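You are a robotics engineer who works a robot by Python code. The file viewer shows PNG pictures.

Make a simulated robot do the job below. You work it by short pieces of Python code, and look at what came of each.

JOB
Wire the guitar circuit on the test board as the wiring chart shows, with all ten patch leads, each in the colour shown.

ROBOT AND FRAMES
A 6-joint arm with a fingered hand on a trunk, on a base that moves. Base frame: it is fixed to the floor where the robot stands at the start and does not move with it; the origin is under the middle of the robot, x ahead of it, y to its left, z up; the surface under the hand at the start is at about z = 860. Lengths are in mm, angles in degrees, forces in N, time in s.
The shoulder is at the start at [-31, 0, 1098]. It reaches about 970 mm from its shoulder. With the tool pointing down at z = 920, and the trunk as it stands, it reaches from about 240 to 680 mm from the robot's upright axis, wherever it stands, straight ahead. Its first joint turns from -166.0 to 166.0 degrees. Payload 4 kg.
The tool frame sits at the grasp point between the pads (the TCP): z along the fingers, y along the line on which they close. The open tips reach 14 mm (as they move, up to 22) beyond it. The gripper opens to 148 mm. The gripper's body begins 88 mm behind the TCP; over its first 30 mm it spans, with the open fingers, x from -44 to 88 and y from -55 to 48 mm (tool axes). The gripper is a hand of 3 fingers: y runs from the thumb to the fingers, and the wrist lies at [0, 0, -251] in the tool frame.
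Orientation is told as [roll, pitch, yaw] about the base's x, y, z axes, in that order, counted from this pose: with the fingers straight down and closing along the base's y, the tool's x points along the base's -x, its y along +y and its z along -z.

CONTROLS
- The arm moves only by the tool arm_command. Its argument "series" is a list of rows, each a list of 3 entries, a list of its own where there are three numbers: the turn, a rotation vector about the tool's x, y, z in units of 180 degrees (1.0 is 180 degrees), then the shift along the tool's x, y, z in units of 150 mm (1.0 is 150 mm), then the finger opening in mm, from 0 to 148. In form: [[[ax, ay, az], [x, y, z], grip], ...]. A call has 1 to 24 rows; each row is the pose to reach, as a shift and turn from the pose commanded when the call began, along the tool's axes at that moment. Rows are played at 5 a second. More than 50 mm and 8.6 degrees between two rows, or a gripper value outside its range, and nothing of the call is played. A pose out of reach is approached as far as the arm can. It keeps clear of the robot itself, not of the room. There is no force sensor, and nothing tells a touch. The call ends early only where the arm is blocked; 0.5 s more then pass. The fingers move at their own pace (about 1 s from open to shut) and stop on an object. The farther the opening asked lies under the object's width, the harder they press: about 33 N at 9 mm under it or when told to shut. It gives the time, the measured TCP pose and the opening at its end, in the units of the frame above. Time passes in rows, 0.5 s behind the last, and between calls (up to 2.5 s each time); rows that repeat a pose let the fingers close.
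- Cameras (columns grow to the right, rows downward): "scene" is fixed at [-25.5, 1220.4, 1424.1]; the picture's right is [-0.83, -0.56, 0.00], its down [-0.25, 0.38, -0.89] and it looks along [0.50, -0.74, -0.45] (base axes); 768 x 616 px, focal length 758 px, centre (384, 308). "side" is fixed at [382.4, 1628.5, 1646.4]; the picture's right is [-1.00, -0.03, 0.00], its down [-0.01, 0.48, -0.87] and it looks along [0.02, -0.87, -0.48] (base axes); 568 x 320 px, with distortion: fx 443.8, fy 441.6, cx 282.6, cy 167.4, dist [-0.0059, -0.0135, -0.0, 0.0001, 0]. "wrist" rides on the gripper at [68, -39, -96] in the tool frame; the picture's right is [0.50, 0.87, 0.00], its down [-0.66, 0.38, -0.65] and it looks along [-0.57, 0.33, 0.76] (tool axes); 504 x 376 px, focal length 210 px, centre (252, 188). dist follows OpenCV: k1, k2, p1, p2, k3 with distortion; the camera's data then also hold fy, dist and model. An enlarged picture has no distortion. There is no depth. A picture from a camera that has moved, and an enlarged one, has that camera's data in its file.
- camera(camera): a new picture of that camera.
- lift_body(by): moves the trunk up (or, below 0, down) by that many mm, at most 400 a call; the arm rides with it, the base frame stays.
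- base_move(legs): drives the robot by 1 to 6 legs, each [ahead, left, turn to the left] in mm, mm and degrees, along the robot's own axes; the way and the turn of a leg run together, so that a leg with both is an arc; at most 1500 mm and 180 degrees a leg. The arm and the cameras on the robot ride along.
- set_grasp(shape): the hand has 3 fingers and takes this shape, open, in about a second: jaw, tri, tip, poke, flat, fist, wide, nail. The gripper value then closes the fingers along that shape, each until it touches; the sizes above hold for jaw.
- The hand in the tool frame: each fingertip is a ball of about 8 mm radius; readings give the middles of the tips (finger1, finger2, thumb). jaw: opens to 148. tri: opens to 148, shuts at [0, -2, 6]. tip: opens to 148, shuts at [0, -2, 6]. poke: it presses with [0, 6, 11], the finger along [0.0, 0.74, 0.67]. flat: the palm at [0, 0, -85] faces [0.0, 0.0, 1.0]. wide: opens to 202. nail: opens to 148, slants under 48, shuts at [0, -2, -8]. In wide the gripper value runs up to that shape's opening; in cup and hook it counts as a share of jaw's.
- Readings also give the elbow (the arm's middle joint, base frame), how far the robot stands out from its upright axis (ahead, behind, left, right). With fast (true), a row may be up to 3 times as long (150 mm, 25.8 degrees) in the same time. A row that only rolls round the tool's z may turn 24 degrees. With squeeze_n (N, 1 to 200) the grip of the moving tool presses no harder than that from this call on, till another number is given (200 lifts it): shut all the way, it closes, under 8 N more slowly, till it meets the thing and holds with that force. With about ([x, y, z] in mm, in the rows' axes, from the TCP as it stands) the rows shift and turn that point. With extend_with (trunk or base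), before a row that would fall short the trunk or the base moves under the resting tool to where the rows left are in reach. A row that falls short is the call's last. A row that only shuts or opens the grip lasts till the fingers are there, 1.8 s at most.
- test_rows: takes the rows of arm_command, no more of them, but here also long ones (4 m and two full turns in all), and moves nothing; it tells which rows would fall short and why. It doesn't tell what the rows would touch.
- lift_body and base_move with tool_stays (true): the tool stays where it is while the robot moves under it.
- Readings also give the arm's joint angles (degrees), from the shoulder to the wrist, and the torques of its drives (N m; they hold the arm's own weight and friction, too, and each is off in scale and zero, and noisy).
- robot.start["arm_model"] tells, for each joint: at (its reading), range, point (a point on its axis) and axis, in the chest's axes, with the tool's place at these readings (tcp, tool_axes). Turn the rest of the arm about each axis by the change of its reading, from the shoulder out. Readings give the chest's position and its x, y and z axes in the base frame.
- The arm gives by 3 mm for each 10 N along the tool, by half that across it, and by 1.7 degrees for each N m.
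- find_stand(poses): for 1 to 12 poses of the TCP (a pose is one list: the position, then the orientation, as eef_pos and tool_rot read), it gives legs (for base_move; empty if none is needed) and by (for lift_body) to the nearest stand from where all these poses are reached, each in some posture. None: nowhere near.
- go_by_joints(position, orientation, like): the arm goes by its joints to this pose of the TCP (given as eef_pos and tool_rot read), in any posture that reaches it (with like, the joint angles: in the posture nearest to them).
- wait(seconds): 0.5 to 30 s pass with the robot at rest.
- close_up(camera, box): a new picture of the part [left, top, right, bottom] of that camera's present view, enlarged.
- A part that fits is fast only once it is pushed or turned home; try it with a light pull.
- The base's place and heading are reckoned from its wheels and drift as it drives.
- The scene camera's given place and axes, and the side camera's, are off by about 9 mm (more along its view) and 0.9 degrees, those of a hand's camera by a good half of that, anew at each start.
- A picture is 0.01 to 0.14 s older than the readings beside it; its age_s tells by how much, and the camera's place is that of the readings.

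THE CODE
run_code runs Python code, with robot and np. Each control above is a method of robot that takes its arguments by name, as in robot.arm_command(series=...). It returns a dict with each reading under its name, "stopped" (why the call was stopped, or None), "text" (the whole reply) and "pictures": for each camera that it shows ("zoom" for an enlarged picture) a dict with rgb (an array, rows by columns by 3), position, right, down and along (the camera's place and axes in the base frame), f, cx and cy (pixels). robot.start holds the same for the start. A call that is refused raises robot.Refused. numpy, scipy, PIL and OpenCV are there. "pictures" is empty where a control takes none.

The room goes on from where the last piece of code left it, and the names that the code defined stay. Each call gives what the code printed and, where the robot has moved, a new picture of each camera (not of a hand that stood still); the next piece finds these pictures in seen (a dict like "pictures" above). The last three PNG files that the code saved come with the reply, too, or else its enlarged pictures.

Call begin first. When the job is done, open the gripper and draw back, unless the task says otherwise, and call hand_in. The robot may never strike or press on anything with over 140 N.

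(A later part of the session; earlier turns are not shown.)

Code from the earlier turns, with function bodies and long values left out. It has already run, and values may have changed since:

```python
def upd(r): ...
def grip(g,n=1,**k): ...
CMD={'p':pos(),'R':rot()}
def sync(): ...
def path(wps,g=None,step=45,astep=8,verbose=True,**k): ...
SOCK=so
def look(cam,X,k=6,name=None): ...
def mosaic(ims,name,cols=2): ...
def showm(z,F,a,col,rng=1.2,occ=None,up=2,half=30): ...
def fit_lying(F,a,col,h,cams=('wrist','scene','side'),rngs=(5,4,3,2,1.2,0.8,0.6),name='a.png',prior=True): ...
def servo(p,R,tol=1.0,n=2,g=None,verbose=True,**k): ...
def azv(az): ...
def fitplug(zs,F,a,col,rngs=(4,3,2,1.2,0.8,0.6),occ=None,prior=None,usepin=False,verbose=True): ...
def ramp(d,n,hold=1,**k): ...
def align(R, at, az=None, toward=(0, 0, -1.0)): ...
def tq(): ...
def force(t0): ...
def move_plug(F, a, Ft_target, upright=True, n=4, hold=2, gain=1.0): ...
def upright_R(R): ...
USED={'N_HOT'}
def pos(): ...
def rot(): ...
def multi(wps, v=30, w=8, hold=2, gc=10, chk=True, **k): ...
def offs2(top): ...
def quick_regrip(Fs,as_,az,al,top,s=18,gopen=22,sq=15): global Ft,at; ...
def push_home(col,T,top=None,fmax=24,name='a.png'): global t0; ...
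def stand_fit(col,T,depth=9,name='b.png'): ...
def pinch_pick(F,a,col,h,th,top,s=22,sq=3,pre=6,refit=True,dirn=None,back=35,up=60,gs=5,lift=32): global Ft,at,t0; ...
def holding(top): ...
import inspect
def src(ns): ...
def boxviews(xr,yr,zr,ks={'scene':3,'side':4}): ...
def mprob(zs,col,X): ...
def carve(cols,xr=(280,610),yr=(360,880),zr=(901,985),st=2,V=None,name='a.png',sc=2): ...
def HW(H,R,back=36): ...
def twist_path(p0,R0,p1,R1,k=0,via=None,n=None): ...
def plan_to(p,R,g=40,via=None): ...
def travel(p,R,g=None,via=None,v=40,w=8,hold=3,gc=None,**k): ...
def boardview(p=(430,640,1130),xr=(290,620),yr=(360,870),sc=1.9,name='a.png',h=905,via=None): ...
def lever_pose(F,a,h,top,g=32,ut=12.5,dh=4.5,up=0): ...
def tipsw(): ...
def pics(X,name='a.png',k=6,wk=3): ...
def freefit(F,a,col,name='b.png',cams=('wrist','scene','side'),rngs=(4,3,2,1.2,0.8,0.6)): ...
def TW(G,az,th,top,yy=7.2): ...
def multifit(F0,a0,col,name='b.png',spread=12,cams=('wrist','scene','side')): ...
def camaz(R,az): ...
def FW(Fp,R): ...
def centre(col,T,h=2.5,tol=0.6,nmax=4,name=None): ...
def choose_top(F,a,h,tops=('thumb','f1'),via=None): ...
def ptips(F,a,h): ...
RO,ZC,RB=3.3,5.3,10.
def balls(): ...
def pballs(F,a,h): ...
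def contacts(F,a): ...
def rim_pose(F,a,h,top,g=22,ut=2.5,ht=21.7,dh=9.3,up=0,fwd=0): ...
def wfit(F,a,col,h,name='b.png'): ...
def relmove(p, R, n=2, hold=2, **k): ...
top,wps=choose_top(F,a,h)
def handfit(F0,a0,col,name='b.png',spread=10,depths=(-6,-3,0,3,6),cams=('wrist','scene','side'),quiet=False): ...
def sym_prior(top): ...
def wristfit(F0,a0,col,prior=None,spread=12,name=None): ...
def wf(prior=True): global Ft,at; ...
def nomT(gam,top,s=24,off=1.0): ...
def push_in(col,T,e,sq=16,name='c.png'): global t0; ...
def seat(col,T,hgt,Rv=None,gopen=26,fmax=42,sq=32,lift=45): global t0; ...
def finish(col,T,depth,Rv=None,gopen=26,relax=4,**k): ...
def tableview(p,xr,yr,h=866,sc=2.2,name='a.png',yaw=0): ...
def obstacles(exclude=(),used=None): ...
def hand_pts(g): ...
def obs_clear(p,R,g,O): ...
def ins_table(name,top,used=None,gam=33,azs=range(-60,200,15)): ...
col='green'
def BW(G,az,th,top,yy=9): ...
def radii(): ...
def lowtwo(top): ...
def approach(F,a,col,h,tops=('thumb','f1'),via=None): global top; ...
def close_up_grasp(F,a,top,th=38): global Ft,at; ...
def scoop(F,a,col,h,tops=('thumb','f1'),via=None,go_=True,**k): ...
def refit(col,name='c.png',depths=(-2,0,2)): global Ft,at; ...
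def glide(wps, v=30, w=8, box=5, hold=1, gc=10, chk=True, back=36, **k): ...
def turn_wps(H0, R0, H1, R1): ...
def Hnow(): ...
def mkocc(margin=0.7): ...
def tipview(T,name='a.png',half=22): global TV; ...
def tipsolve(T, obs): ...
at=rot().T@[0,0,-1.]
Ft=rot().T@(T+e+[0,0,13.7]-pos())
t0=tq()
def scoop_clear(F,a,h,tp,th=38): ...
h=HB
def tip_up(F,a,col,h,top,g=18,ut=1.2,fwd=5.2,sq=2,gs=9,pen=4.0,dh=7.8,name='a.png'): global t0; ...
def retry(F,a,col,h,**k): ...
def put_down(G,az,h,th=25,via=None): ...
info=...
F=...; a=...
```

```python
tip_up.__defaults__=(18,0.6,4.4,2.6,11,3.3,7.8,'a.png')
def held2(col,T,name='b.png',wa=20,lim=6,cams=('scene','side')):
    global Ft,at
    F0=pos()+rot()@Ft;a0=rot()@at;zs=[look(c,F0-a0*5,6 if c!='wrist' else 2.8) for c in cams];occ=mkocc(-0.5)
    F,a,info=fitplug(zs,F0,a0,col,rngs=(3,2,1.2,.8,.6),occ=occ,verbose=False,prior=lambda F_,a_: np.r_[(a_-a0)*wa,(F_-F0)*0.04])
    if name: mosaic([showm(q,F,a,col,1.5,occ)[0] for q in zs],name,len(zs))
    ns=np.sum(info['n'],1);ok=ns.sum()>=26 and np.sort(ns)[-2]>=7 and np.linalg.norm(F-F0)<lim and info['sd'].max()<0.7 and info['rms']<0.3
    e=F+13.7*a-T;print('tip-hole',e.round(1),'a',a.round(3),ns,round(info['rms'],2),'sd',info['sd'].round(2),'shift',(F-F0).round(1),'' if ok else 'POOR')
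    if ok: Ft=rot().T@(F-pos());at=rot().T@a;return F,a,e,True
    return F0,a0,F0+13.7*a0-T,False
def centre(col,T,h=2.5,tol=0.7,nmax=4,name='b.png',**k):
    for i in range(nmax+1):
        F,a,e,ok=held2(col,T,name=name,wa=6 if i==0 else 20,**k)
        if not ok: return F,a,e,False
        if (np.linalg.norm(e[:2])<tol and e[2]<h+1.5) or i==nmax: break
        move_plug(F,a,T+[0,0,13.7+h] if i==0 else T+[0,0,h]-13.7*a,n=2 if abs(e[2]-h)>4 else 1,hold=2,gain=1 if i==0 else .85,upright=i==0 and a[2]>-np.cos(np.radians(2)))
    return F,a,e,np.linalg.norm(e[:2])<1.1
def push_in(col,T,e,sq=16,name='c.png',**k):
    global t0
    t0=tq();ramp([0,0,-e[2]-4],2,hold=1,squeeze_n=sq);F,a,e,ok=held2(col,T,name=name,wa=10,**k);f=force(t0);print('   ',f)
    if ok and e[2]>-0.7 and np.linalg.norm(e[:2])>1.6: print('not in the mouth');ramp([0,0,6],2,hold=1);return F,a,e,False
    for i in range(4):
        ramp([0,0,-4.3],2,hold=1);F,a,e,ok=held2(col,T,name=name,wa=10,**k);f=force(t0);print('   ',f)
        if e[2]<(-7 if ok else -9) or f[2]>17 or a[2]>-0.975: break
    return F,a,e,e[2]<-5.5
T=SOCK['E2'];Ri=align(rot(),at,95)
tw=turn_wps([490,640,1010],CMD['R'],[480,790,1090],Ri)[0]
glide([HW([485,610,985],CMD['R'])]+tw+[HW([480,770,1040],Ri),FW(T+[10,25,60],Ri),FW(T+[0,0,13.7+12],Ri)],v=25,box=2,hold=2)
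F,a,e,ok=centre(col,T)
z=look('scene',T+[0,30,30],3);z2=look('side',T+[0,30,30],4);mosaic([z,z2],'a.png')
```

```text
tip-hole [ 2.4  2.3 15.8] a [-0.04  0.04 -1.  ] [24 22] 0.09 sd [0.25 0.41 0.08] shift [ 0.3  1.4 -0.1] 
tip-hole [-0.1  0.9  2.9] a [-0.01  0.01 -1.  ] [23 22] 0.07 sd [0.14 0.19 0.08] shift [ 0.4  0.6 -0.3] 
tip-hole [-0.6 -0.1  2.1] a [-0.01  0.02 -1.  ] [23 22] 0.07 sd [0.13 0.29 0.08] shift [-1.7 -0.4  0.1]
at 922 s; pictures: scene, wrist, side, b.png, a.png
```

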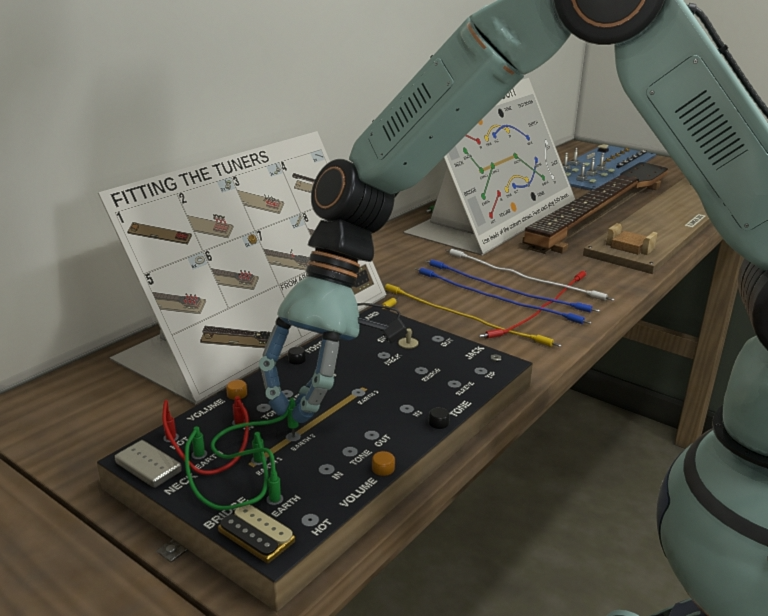

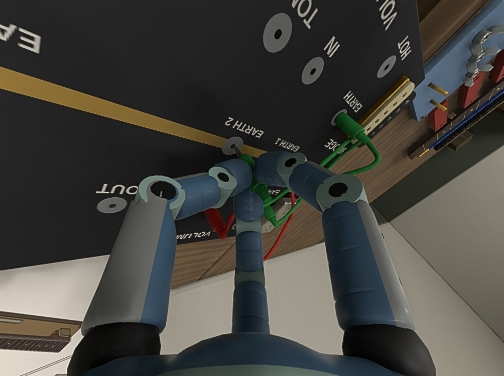

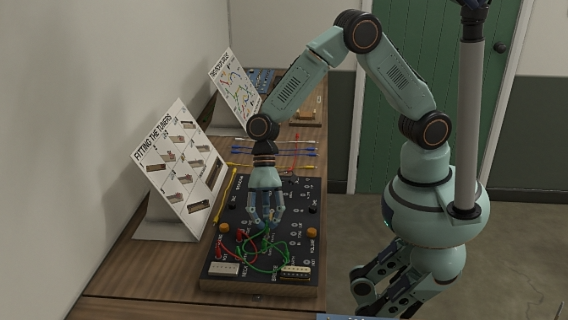

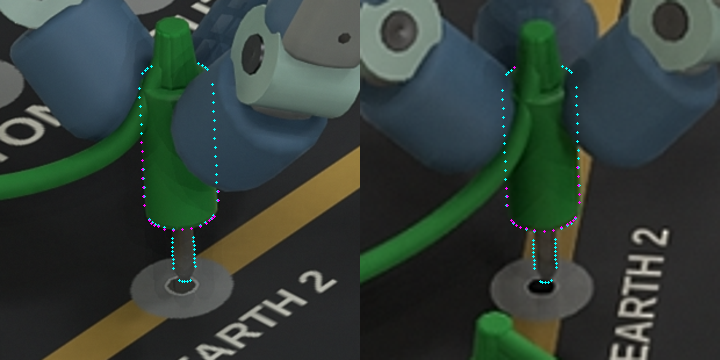

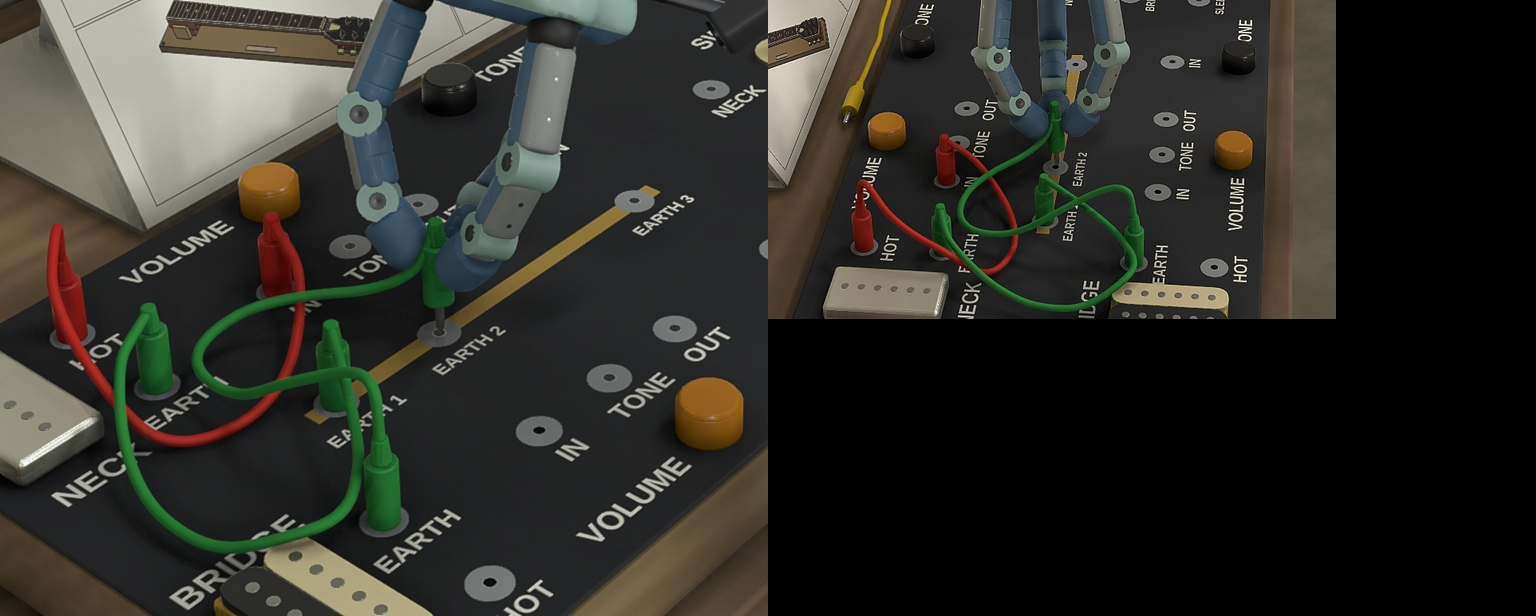

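```python
F,a,e,ok=push_in(col,T,e)
if ok:
    Fs,as_,info=finish(col,T,-e[2],gopen=24)
    z=look('scene',T+[0,10,30],3,'b.png')
```

```text
tip-hole [ 0.  -0.  -2.8] a [-0.01  0.02 -1.  ] [23 23] 0.08 sd [0.17 0.23 0.08] shift [ 1.3 -1.2 -0.2] 
    [ 1.22 -0.18  1.34]
tip-hole [-0.2  0.7 -4.7] a [-0.01  0.07 -1.  ] [22 24] 0.14 sd [0.21 0.38 0.1 ] shift [0.3 1.  1.9] 
    [ 1.53 -0.15  4.86]
tip-hole [-0.2  0.6 -8.2] a [-0.    0.05 -1.  ] [23 24] 0.09 sd [0.31 0.45 0.08] shift [-0.3  0.7 -0.8] 
    [ 2.05 -0.49  8.52]
  standing: front height 5.33 a [ 0.   -0.01 -1.  ] [[15, 21, 0, 0], [27, 17, 0, 0]] 0.16
  standing: front height 4.06 a [ 0.03 -0.01 -1.  ] [[2, 6, 0, 0], [1, 21, 0, 0]] 0.16
   force [ 0.91  0.3  18.87]
  standing: front height 0.69 a [ 0.02 -0.03 -1.  ] [[1, 6, 0, 0], [0, 20, 0, 0]] 0.17
   force [ 0.9   0.56 17.53]
   pull [ 0.47  0.76 -1.64]
  standing: front height 8.47 a [ 0.03 -0.04 -1.  ] [[28, 21, 0, 0], [28, 17, 0, 0]] 0.13
at 937 s; pictures: scene, wrist, side, c.png, a.png, b.png
```

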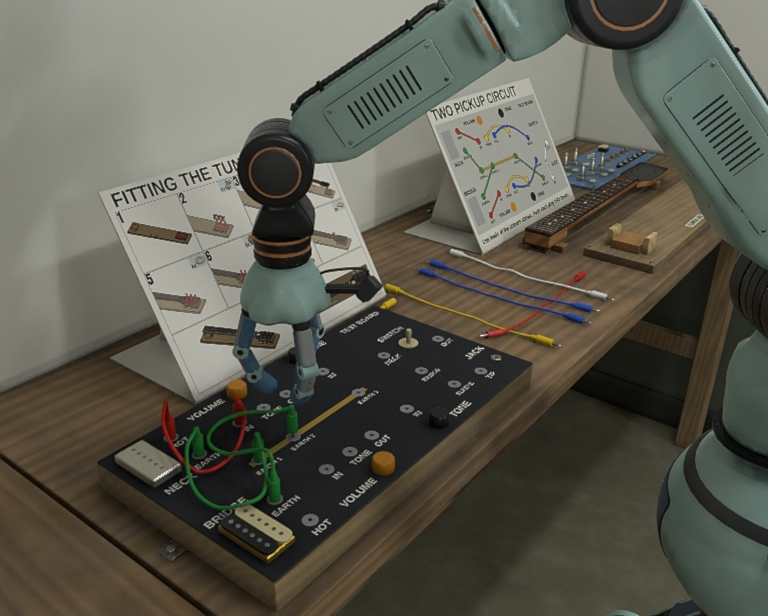

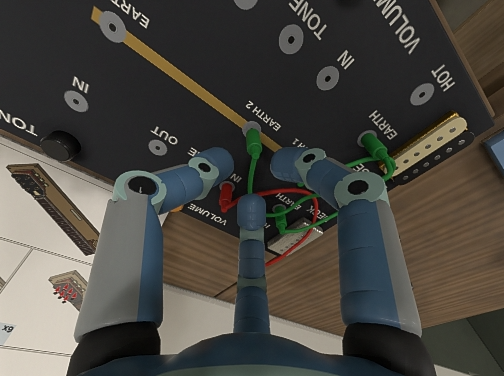

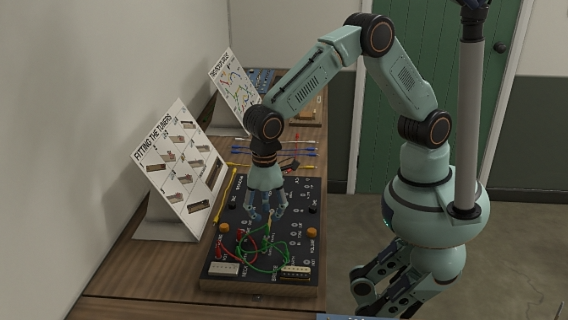

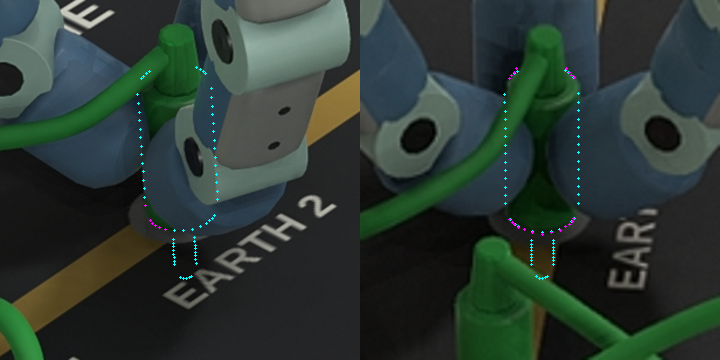

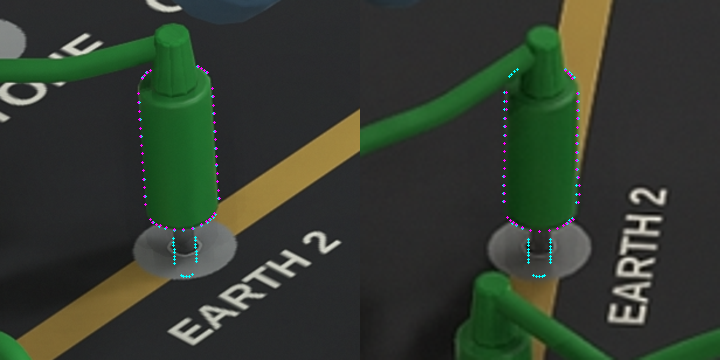

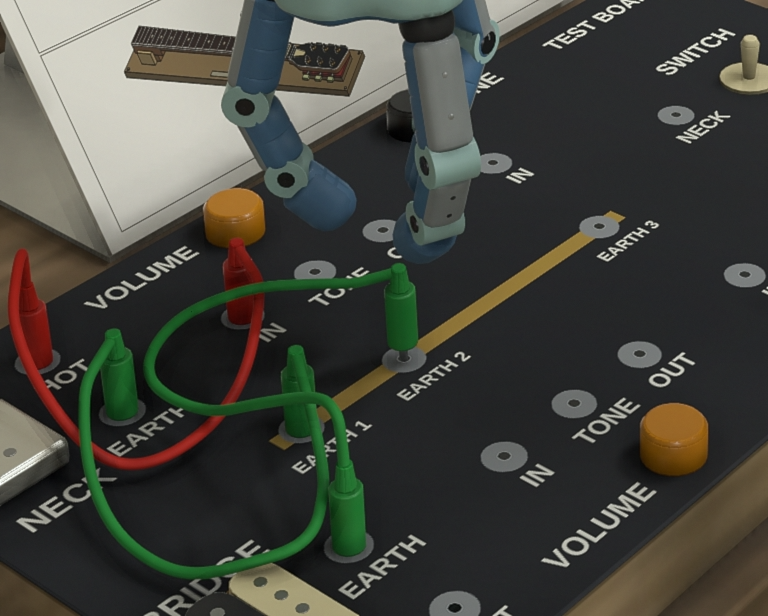

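```python
def seat(col,T,hgt,Rv=None,gopen=24,fmax=42,sq=32,lift=45,fmin=25):
    global t0
    Rv=upright_R(CMD['R']) if Rv is None else Rv
    pv=T+[0,0,max(0,hgt)+20+6]
    multi([(pv+(CMD['p']-pos())*[1,1,0],Rv)],w=7,v=12,gc=gopen,g=gopen,verbose=False);servo(pv,Rv,tol=1.2,verbose=False)
    grip(0,2,squeeze_n=sq);t0=tq();step=max(0,hgt-3.8)+7;down=0
    for i in range(8):
        ramp([0,0,-step],3 if step>9 else 2 if i==0 else 1,hold=1);down+=step;f=force(t0);Fs,as_,info=stand_fit(col,T,13.7-hgt,name='c.png');hgt=max(0,Fs[2]-T[2]);print('   force',f.round(1));step=2.8
        if (hgt<1.0 and f[2]>fmin and i>1) or f[2]>fmax: break
    ramp([0,0,f[2]*0.33],2,hold=1)
    for i in range(5):
        f=force(t0);print('   pull',f[2].round(1),end='')
        if f[2]<-2.5: break
        ramp([0,0,np.clip((f[2]+3.5)*0.3,0.8,2.5)],1,hold=1)
    print();stand_fit(col,T,13.7,name=None)
    ramp([0,0,-1],1,hold=0);grip(gopen+4,2);ramp([0,0,lift],3,hold=0)
    return stand_fit(col,T,13.7,name='a.png')
Fs,as_,info=seat(col,T,8.5)
z=look('scene',T+[0,10,30],3,'b.png')
```

```text
!! short [ 2.99  2.01 12.  ] 2.154546370168133
t: 941.7
eef_pos: [448.6, 690.7, 931.5]
tool_rot: [0.7, -0.1, 4.1]
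finger_gap: 6.2
shape: jaw
fingertips: [[12.4, 5.2, 6.1], [-6.3, 8.3, 4.7], [-0.1, -8.1, 4.5]]
joint angles: [-32.1, 29.4, 0.0, 93.2, -5.5, 49.7, -57.4]
joint torques: [-1.27, -17.58, 1.06, -4.49, 0.16, 0.39, -0.24]
elbow: [216.5, 517.7, 1373.2]
joints allow a turn about the tool's z of: [230.0, -110.0]
trunk travel left (down, up): [-250.0, 67.0]
robot x, y, heading: [19.6, 391.2, 1.2]
stands out: [494.0, 293.0, 338.0, 260.0]
chest position: [-39.8, 395.0, 1103.6]
chest axes: [[0.9878, 0.025, -0.1535], [-0.0252, 0.9997, 0.0004], [0.1535, 0.0035, 0.9881]]
Traceback (most recent call last):
  File "code152", line 18, in <module>
    Fs,as_,info=seat(col,T,8.5)
                ~~~~^^^^^^^^^^^
  File "code152", line 8, in seat
    ramp([0,0,-step],3 if step>9 else 2 if i==0 else 1,hold=1);down+=step;f=force(t0);Fs,as_,info=stand_fit(col,T,13.7-hgt,name='c.png');hgt=max(0,Fs[2]-T[2]);print('   force',f.round(1));step=2.8
    ~~~~^^^^^^^^^^^^^^^^^^^^^^^^^^^^^^^^^^^^^^^^^^^^^^^^^^^^^^
  File "code61", line 5, in ramp
    c=CMD['p'].copy();return path([(c+np.array(d,float)*(i+1)/n,None) for i in range(n)]+[(c+np.array(d,float),None)]*hold,verbose=False,**k)
                             ~~~~^^^^^^^^^^^^^^^^^^^^^^^^^^^^^^^^^^^^^^^^^^^^^^^^^^^^^^^^^^^^^^^^^^^^^^^^^^^^^^^^^^^^^^^^^^^^^^^^^^^^^^^^^^^^
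  File "code5", line 35, in path
    print('!! short',e,ea); print(r['text']); sync(); raise RuntimeError('move fell short')
                                                      ^^^^^^^^^^^^^^^^^^^^^^^^^^^^^^^^^^^^^
RuntimeError: move fell short
at 942 s; pictures: scene, wrist, side
```

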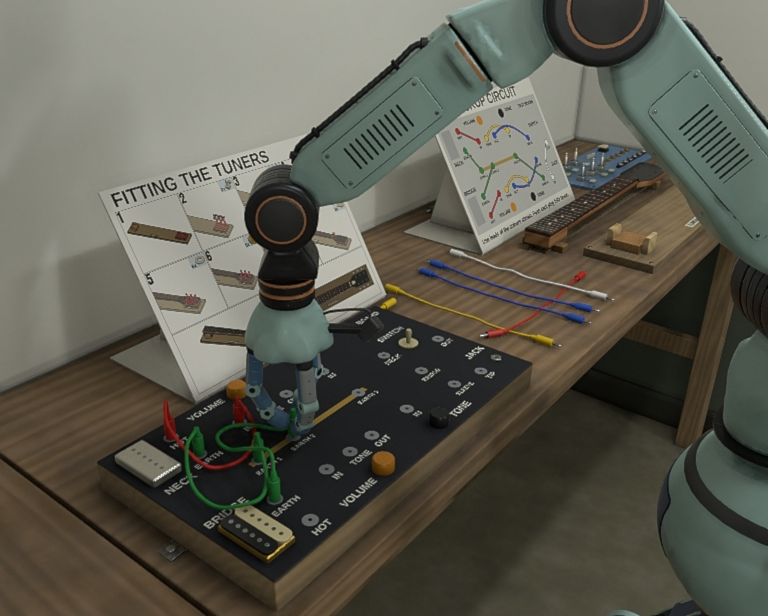

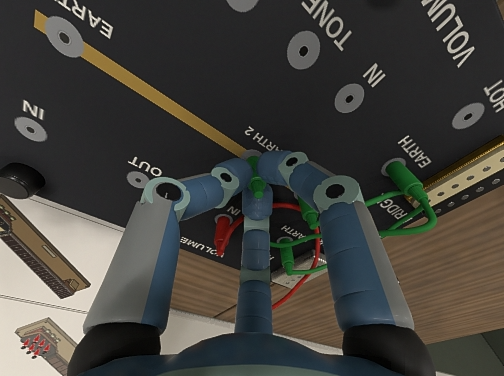

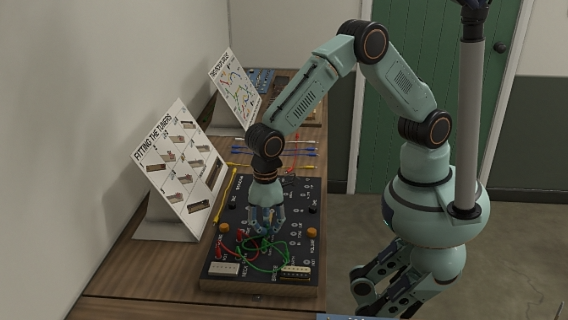

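```python
print(force(t0));tipview(T,'b.png')
upd(robot.arm_command(series=[[[0,0,0],[0,0,-6/150],0],[[0,0,0],[0,0,-10/150],0]]));print(force(t0))
grip(26,2);sync();ramp([0,0,35],2,hold=2);sync()
Fs,as_,info=stand_fit(col,T,6,name='c.png');tipview(T,'a.png')
```

```text
[-1.75 -0.83 16.92]
[-1.22 -0.2  -7.04]
  standing: front height 11.31 a [-0.07  0.19 -0.98] [[24, 13, 0, 0], [25, 17, 0, 0]] 0.22
at 947 s; pictures: scene, wrist, side, b.png, c.png, a.png
```

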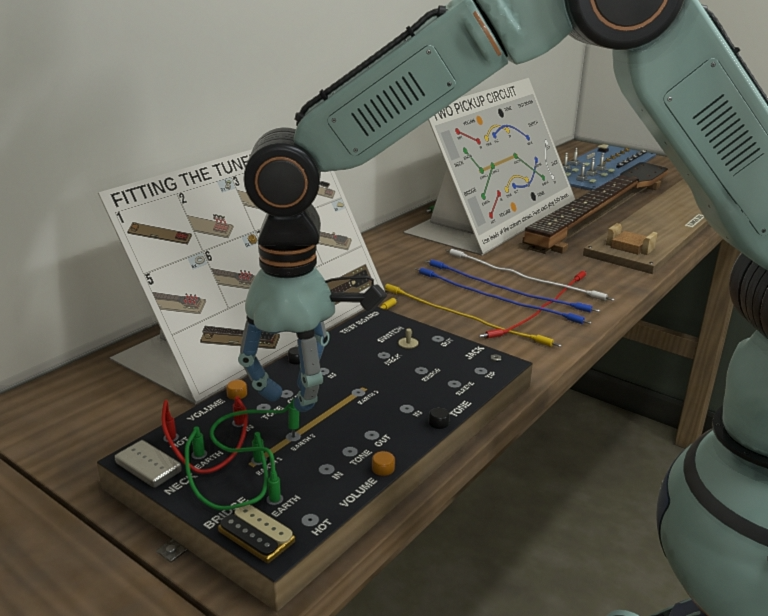

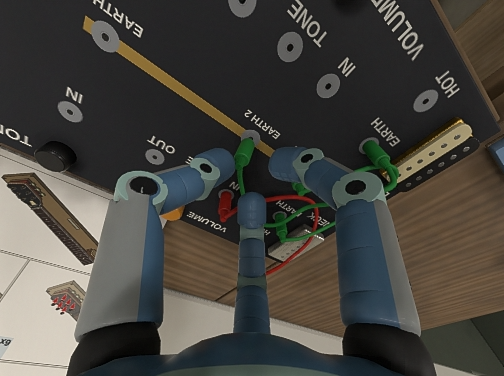

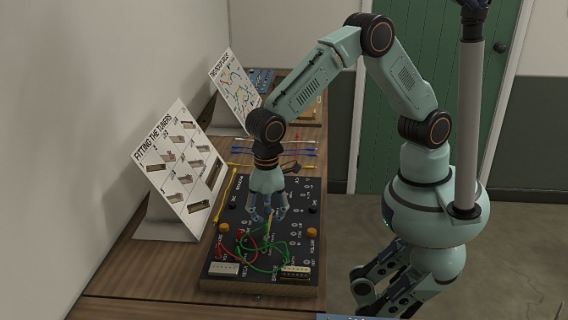

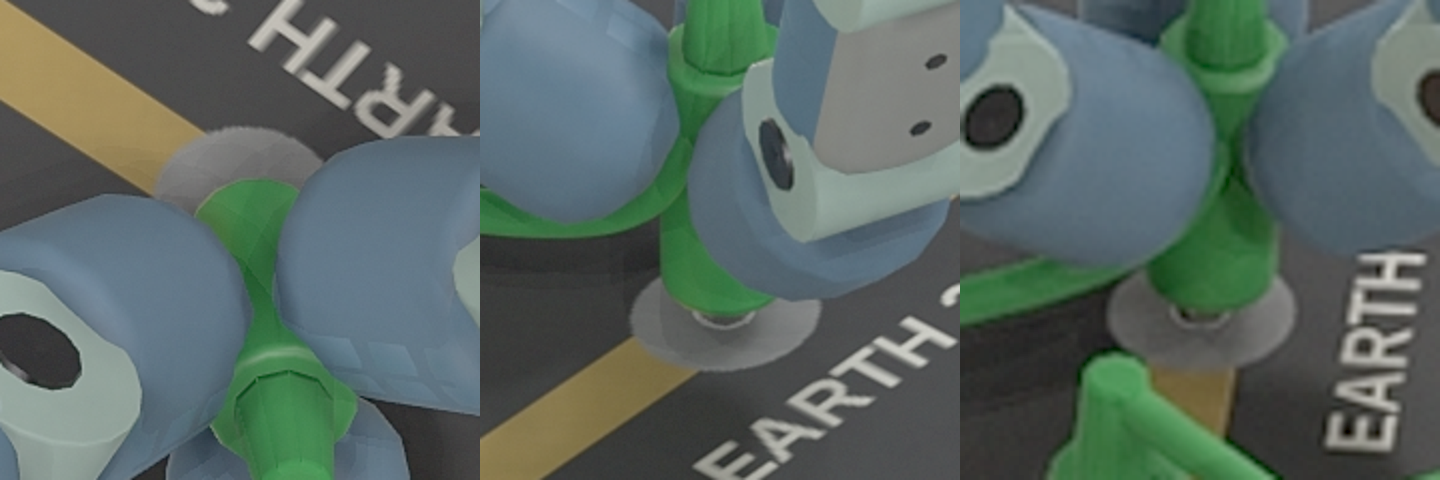

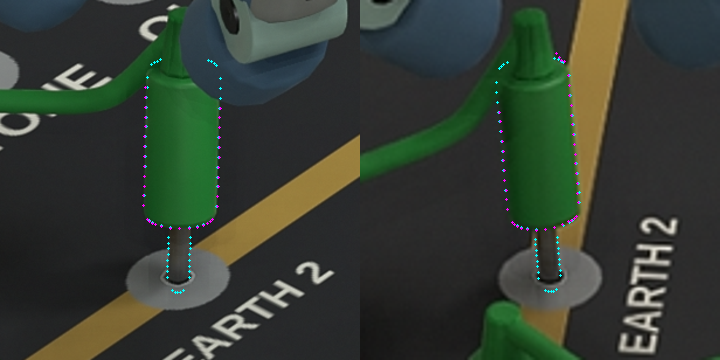

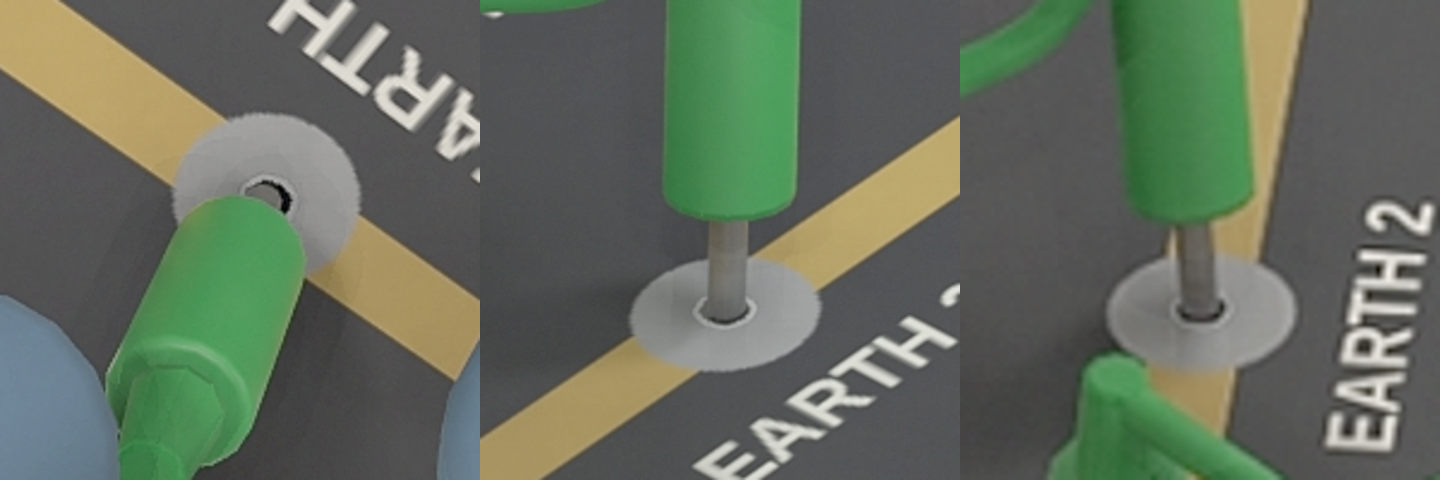

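```python
Fs,as_,info=stand_fit(col,T,2.4,name=None) if False else (Fs,as_,info)
Rg=align(CMD['R'],np.array([0,0,1.]),toward=as_);pg=Fs-as_*19-Rg@[0,0,ZC]
p0,R0c=CMD['p'].copy(),CMD['R'].copy();pg=pg+(CMD['p']-pos())
path([(pg-as_*16,Rg),(pg-as_*6,Rg),(pg,Rg),(pg,Rg)],g=30,verbose=False)
grip(4,2,squeeze_n=14);print(radii())
at=np.array([0,0,1.]);Ft=np.array([0,0,ZC+19]);F,a,e,ok=held2(col,T,wa=6,name='b.png')
if ok:
    move_plug(F,a,T+[0,0,13.7+min(e[2],-2)],n=2,hold=1);F,a,e,ok=held2(col,T,wa=6,name='c.png')
tipview(T)
```

```text
[ 9.6 11.7 12.3]
tip-hole [ 0.3 -0.9 -2.4] a [-0.19  0.23 -0.95] [17 23] 0.17 sd [0.21 0.46 0.14] shift [-0.3 -1.2  1.5] 
tip-hole [ 0.7 -0.1 -1.7] a [ 0.   -0.01 -1.  ] [13 14] 0.1 sd [0.22 0.35 0.19] shift [ 1.3 -0.9 -0.6]
at 950 s; pictures: scene, wrist, side, b.png, c.png, a.png
```

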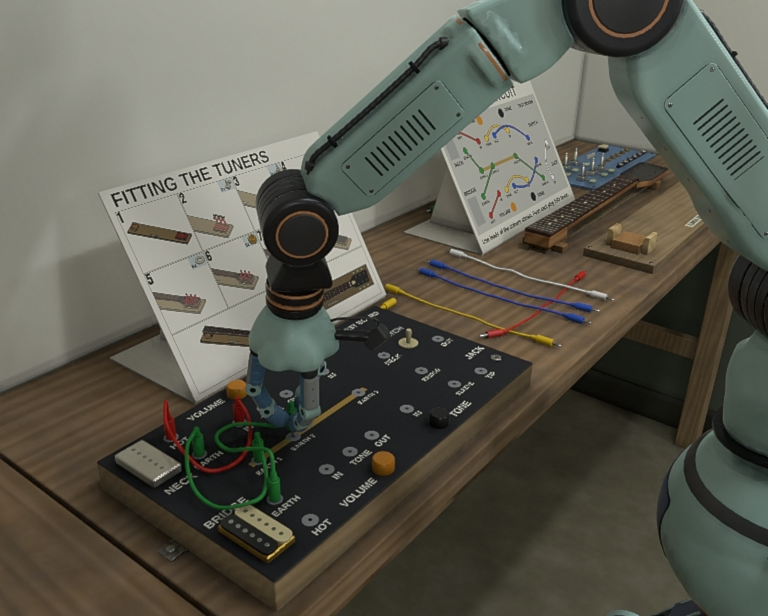

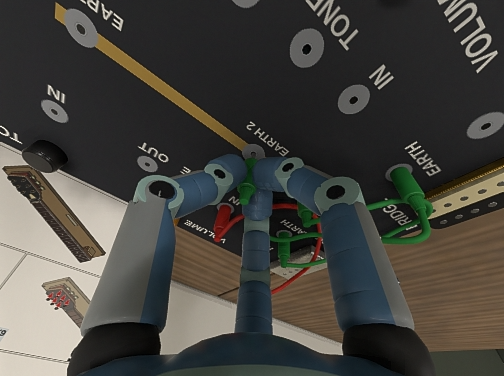

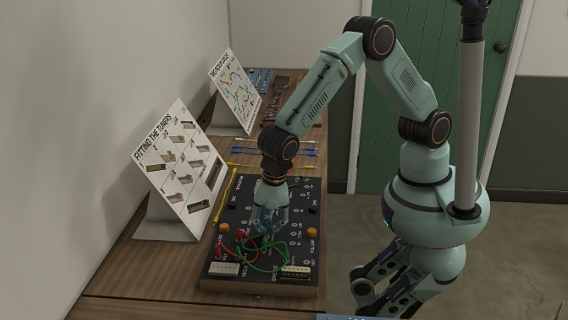

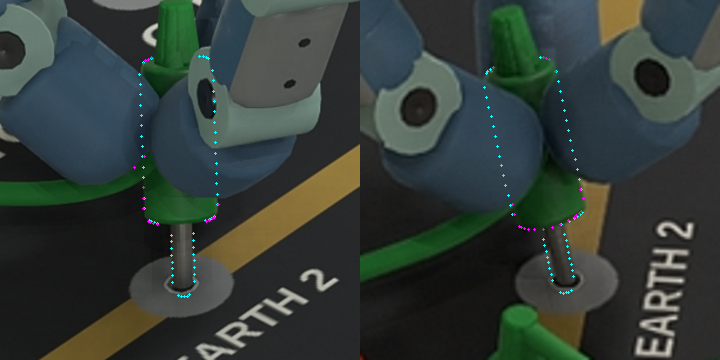

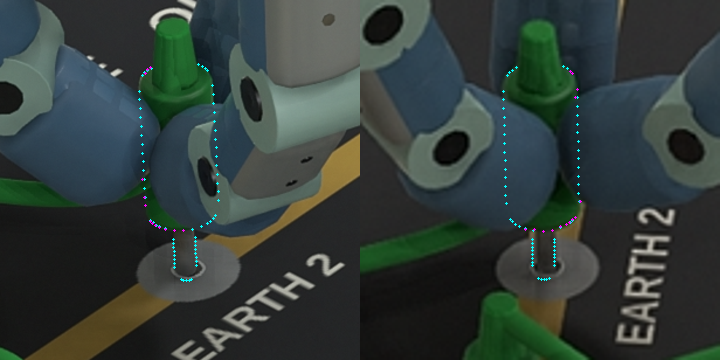

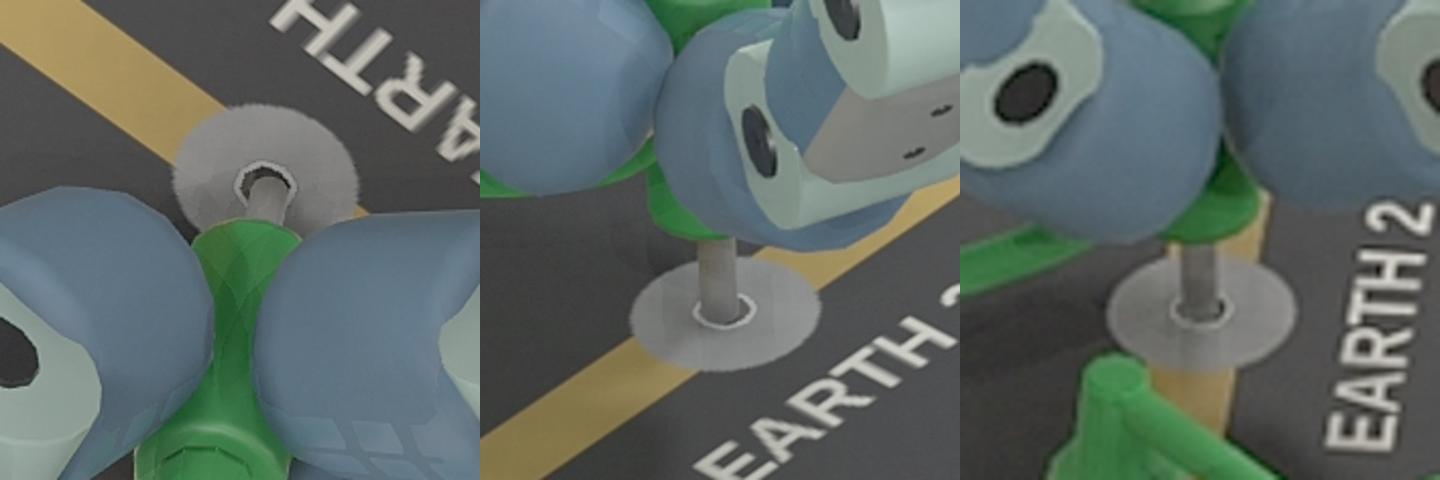

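```python
s_=inspect.getsource(path).replace('np.linalg.norm(e)>12','np.linalg.norm(e)>18');exec(s_)
t0=tq()
for i in range(4):
    ramp([0,0,-4.0],2,hold=1,squeeze_n=18);F,a,e,ok=held2(col,T,name='b.png',wa=10);f=force(t0);print('   ',f)
    if e[2]<-8 or f[2]>15: break
ramp([0,0,2],1,hold=0);grip(24,2);print(pos()-CMD['p'])
Fs,as_,info=seat(col,T,13.7+e[2])
z=look('scene',T+[0,10,30],3,'b.png')
```

```text
tip-hole [ 0.8 -0.6 -4.4] a [-0.01 -0.01 -1.  ] [11 10] 0.07 sd [0.27 0.34 0.24] shift [-0.8 -0.1 -1.3] POOR
    [-0.39 -0.26  4.31]
tip-hole [ 0.3 -0.3 -7.2] a [-0.06 -0.   -1.  ] [12 12] 0.15 sd [0.27 0.39 0.23] shift [-0.7 -0.3  0.4] POOR
    [-1.07  0.4   4.76]
tip-hole [ 0.1 -0.4 -7.9] a [-0.05 -0.   -1.  ] [10 14] 0.12 sd [0.25 0.28 0.2 ] shift [-1.   1.2  0.8] POOR
    [-2.43  1.55 14.09]
[ 2.27 -0.22  1.32]
  standing: front height 1.90 a [ 0.01  0.   -1.  ] [[2, 8, 0, 0], [1, 18, 0, 0]] 0.16
   force [ 0.3 -0.7 13.4]
  standing: front height 0.36 a [ 0.03  0.01 -1.  ] [[2, 9, 0, 0], [1, 17, 0, 0]] 0.11
   force [ 1.  -0.1 14.5]
  standing: front height -0.07 a [ 0.03  0.01 -1.  ] [[1, 8, 0, 0], [1, 17, 0, 0]] 0.12
   force [ 1.8  0.  21.2]
  standing: front height -0.35 a [ 0.02  0.02 -1.  ] [[1, 10, 0, 0], [2, 18, 0, 0]] 0.14
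   force [ 1.5 -0.3 27.2]
   pull 3.4   pull -1.0   pull -5.4
  standing: front height -0.11 a [ 0.02  0.01 -1.  ] [[3, 9, 0, 0], [1, 19, 0, 0]] 0.16
  standing: front height -0.03 a [-0.03  0.   -1.  ] [[26, 17, 0, 0], [23, 20, 0, 0]] 0.15
at 966 s; pictures: scene, wrist, side, c.png, a.png, b.png
```

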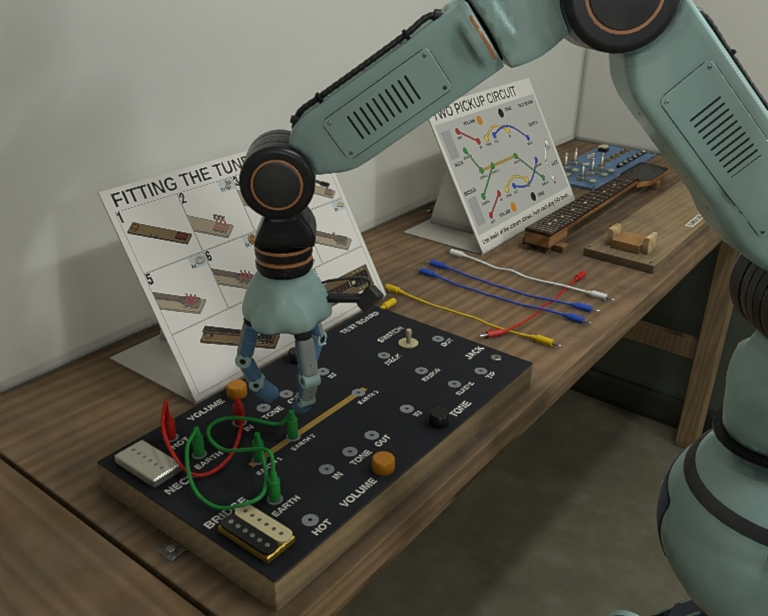

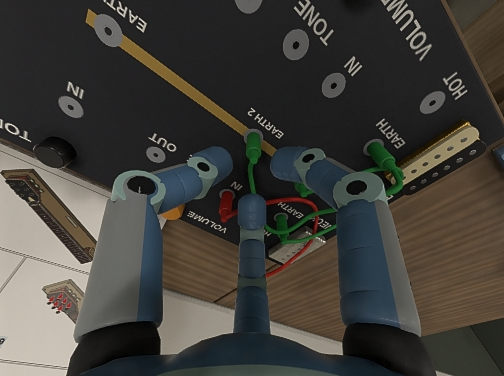

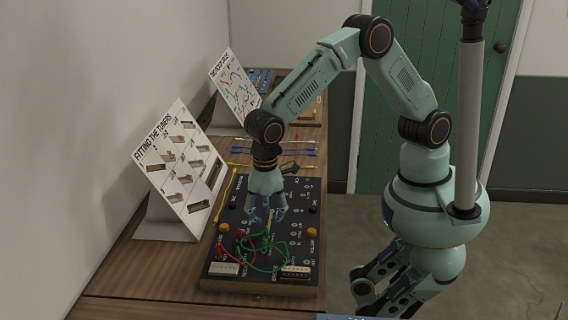

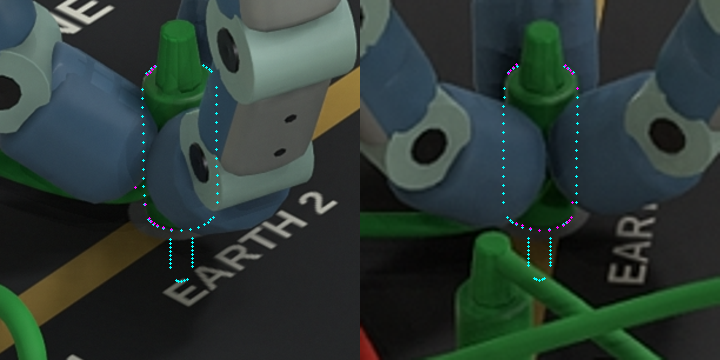

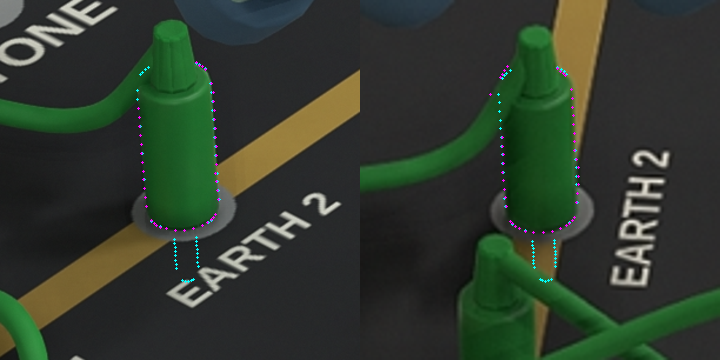

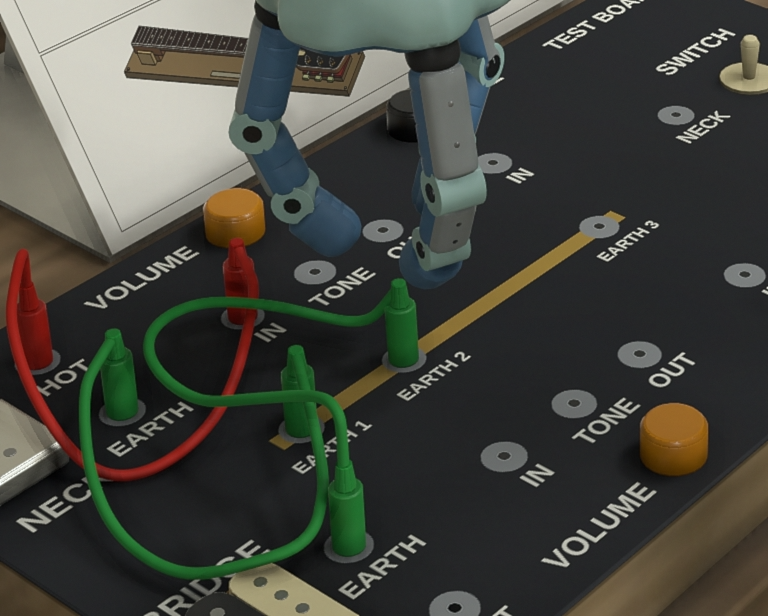

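```python
USED.add('E2')
ramp([0,0,70],2,hold=0,g=40)
col='red';h=860.
F,a,info=fit_lying([403,282,866],azv(52),col,866,cams=('scene','side'),name=None)
F,a,ok=scoop(F,a,col,h,via=[np.array([420,450,1040.]),np.array([400,270,980.])])
if ok:
    refit(col);ramp([0,0,15],1,hold=0)
    put_down(np.array([440,192.]),35,h)
    look('scene',np.array([430,200,870.]),4,'a.png')
```

```text
fit F [401.2  280.91 866.28] a [ 0.57  0.82 -0.  ] [[28, 16, 0, 0], [28, 16, 0, 0]] 0.14
top f1 [ 30.  21. 124.  40.  33. -58.]
fit F [402.49 280.61 866.01] a [ 0.59  0.81 -0.  ] [[28, 16, 0, 0]] 0.18
fit F [402.36 280.89 866.  ] a [ 0.59  0.81 -0.  ] [[15, 8, 0, 0]] 0.09
[ 0.23 -0.12 13.3 ] [[-1.6, -0.2, 21.1], [-30.5, -17.2, 12.1], [-29.2, 16.7, 12.4]]
[-0.11 -2.05 17.82] [[1.0, 0.6, 23.3], [-24.9, -16.6, 14.3], [-23.7, 17.3, 14.6]]
F [402.6 280.5 865.6] slope 3.3 az 53.2 [[16, 8, 0, 0], [19, 4, 0, 0], [10, 5, 0, 0]] 0.21
  s [-0.1 24.9 24.2] dist [17.7 18.1 19. ] gaps [ 63.  70. 227.] angle to tool 72 r [13.2 17.5 15.5]
did not tip
at 975 s; pictures: scene, wrist, side, a.png
```

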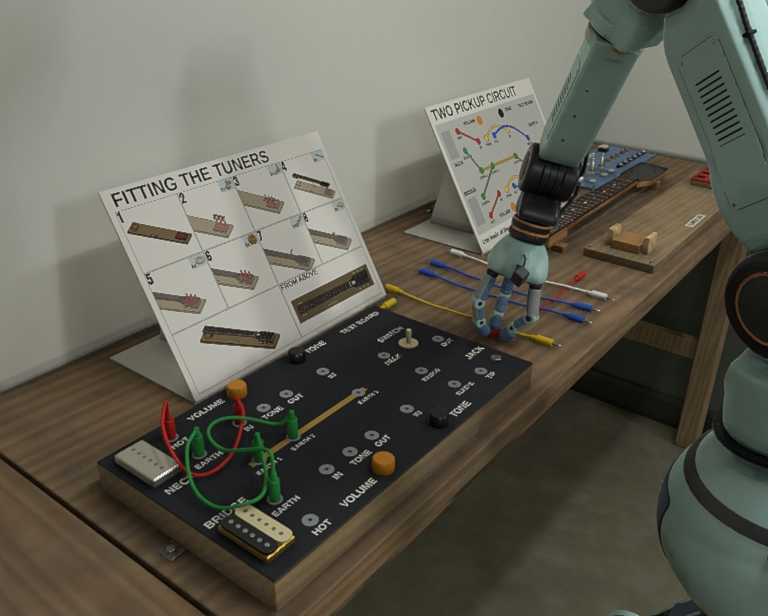

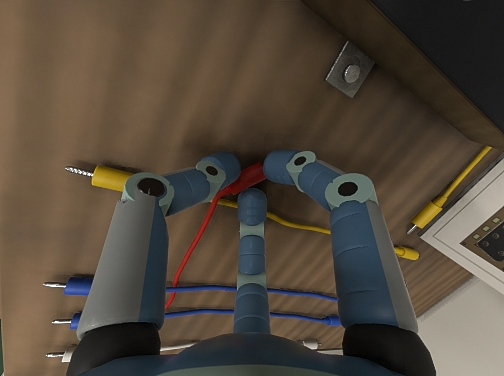

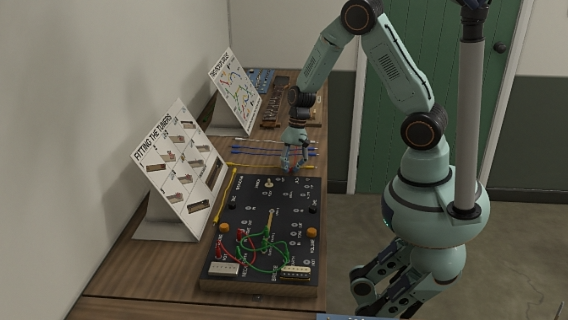

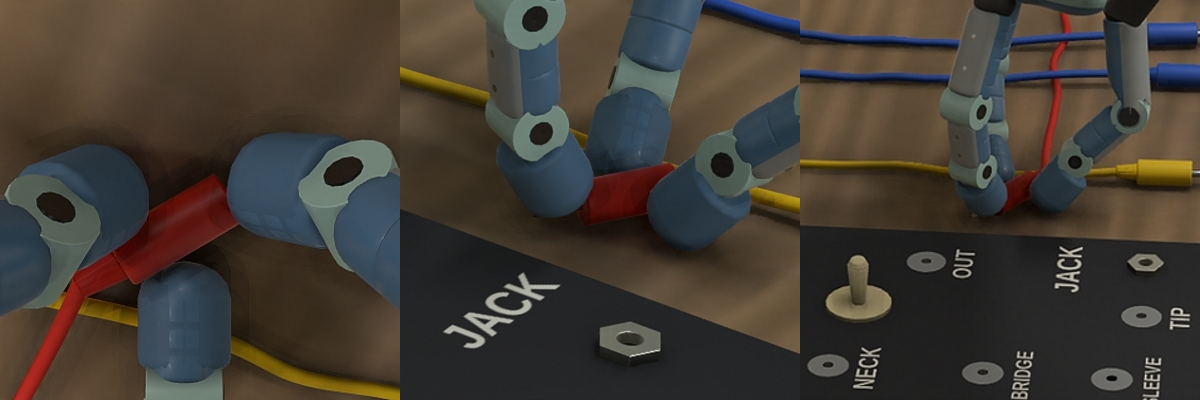

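```python
d=np.r_[a[:2],0]/np.linalg.norm(a[:2])
for i in range(3):
    ramp(d*2,1,hold=1);print(force(t0),pballs(F,a,h))
    b=np.radians(10);F2,a2,info=multifit(F+d*1,d*np.cos(b)-[0,0,np.sin(b)],col,name='b.png',spread=8);contacts(F2,a2)
    if a2[2]<-0.24: break
_=pics(F-a*8)
```

```text
[-0.55 -0.29  2.94] [[7.2, 2.2, 19.2], [-21.6, -17.4, 11.6], [-21.5, 19.2, 12.0]]
F [400.9 277.6 866.1] slope 0.8 az 44.5 [[21, 10, 0, 0], [18, 4, 0, 0], [18, 4, 0, 0]] 0.21
  s [-9.9 15.2 21.2] dist [14.1 20.2 17.6] gaps [ 52.  94. 214.] angle to tool 74 r [16.5 17.8 17.2]
[ 0.21 -0.02  1.47] [[8.1, 2.4, 18.8], [-20.7, -17.2, 11.2], [-20.6, 19.4, 11.6]]
F [400.3 277.2 865.9] slope 0.0 az 46.1 [[20, 12, 0, 0], [17, 4, 0, 0], [18, 5, 0, 0]] 0.23
  s [-11.8  14.   19. ] dist [13.8 19.6 18.3] gaps [ 52.  94. 214.] angle to tool 75 r [16.5 17.8 17.2]
[0.47 0.39 0.68] [[11.0, 2.0, 18.3], [-17.8, -17.6, 10.7], [-17.7, 19.0, 11.1]]
F [401.2 277.  865.6] slope 1.5 az 44.0 [[19, 11, 0, 0], [16, 4, 0, 0], [18, 2, 0, 0]] 0.22
  s [-13.7  11.   17.3] dist [14.4 19.1 18.3] gaps [ 50. 100. 211.] angle to tool 74 r [16.5 17.8 17.2]
at 977 s; pictures: scene, wrist, side, b.png, a.png
```

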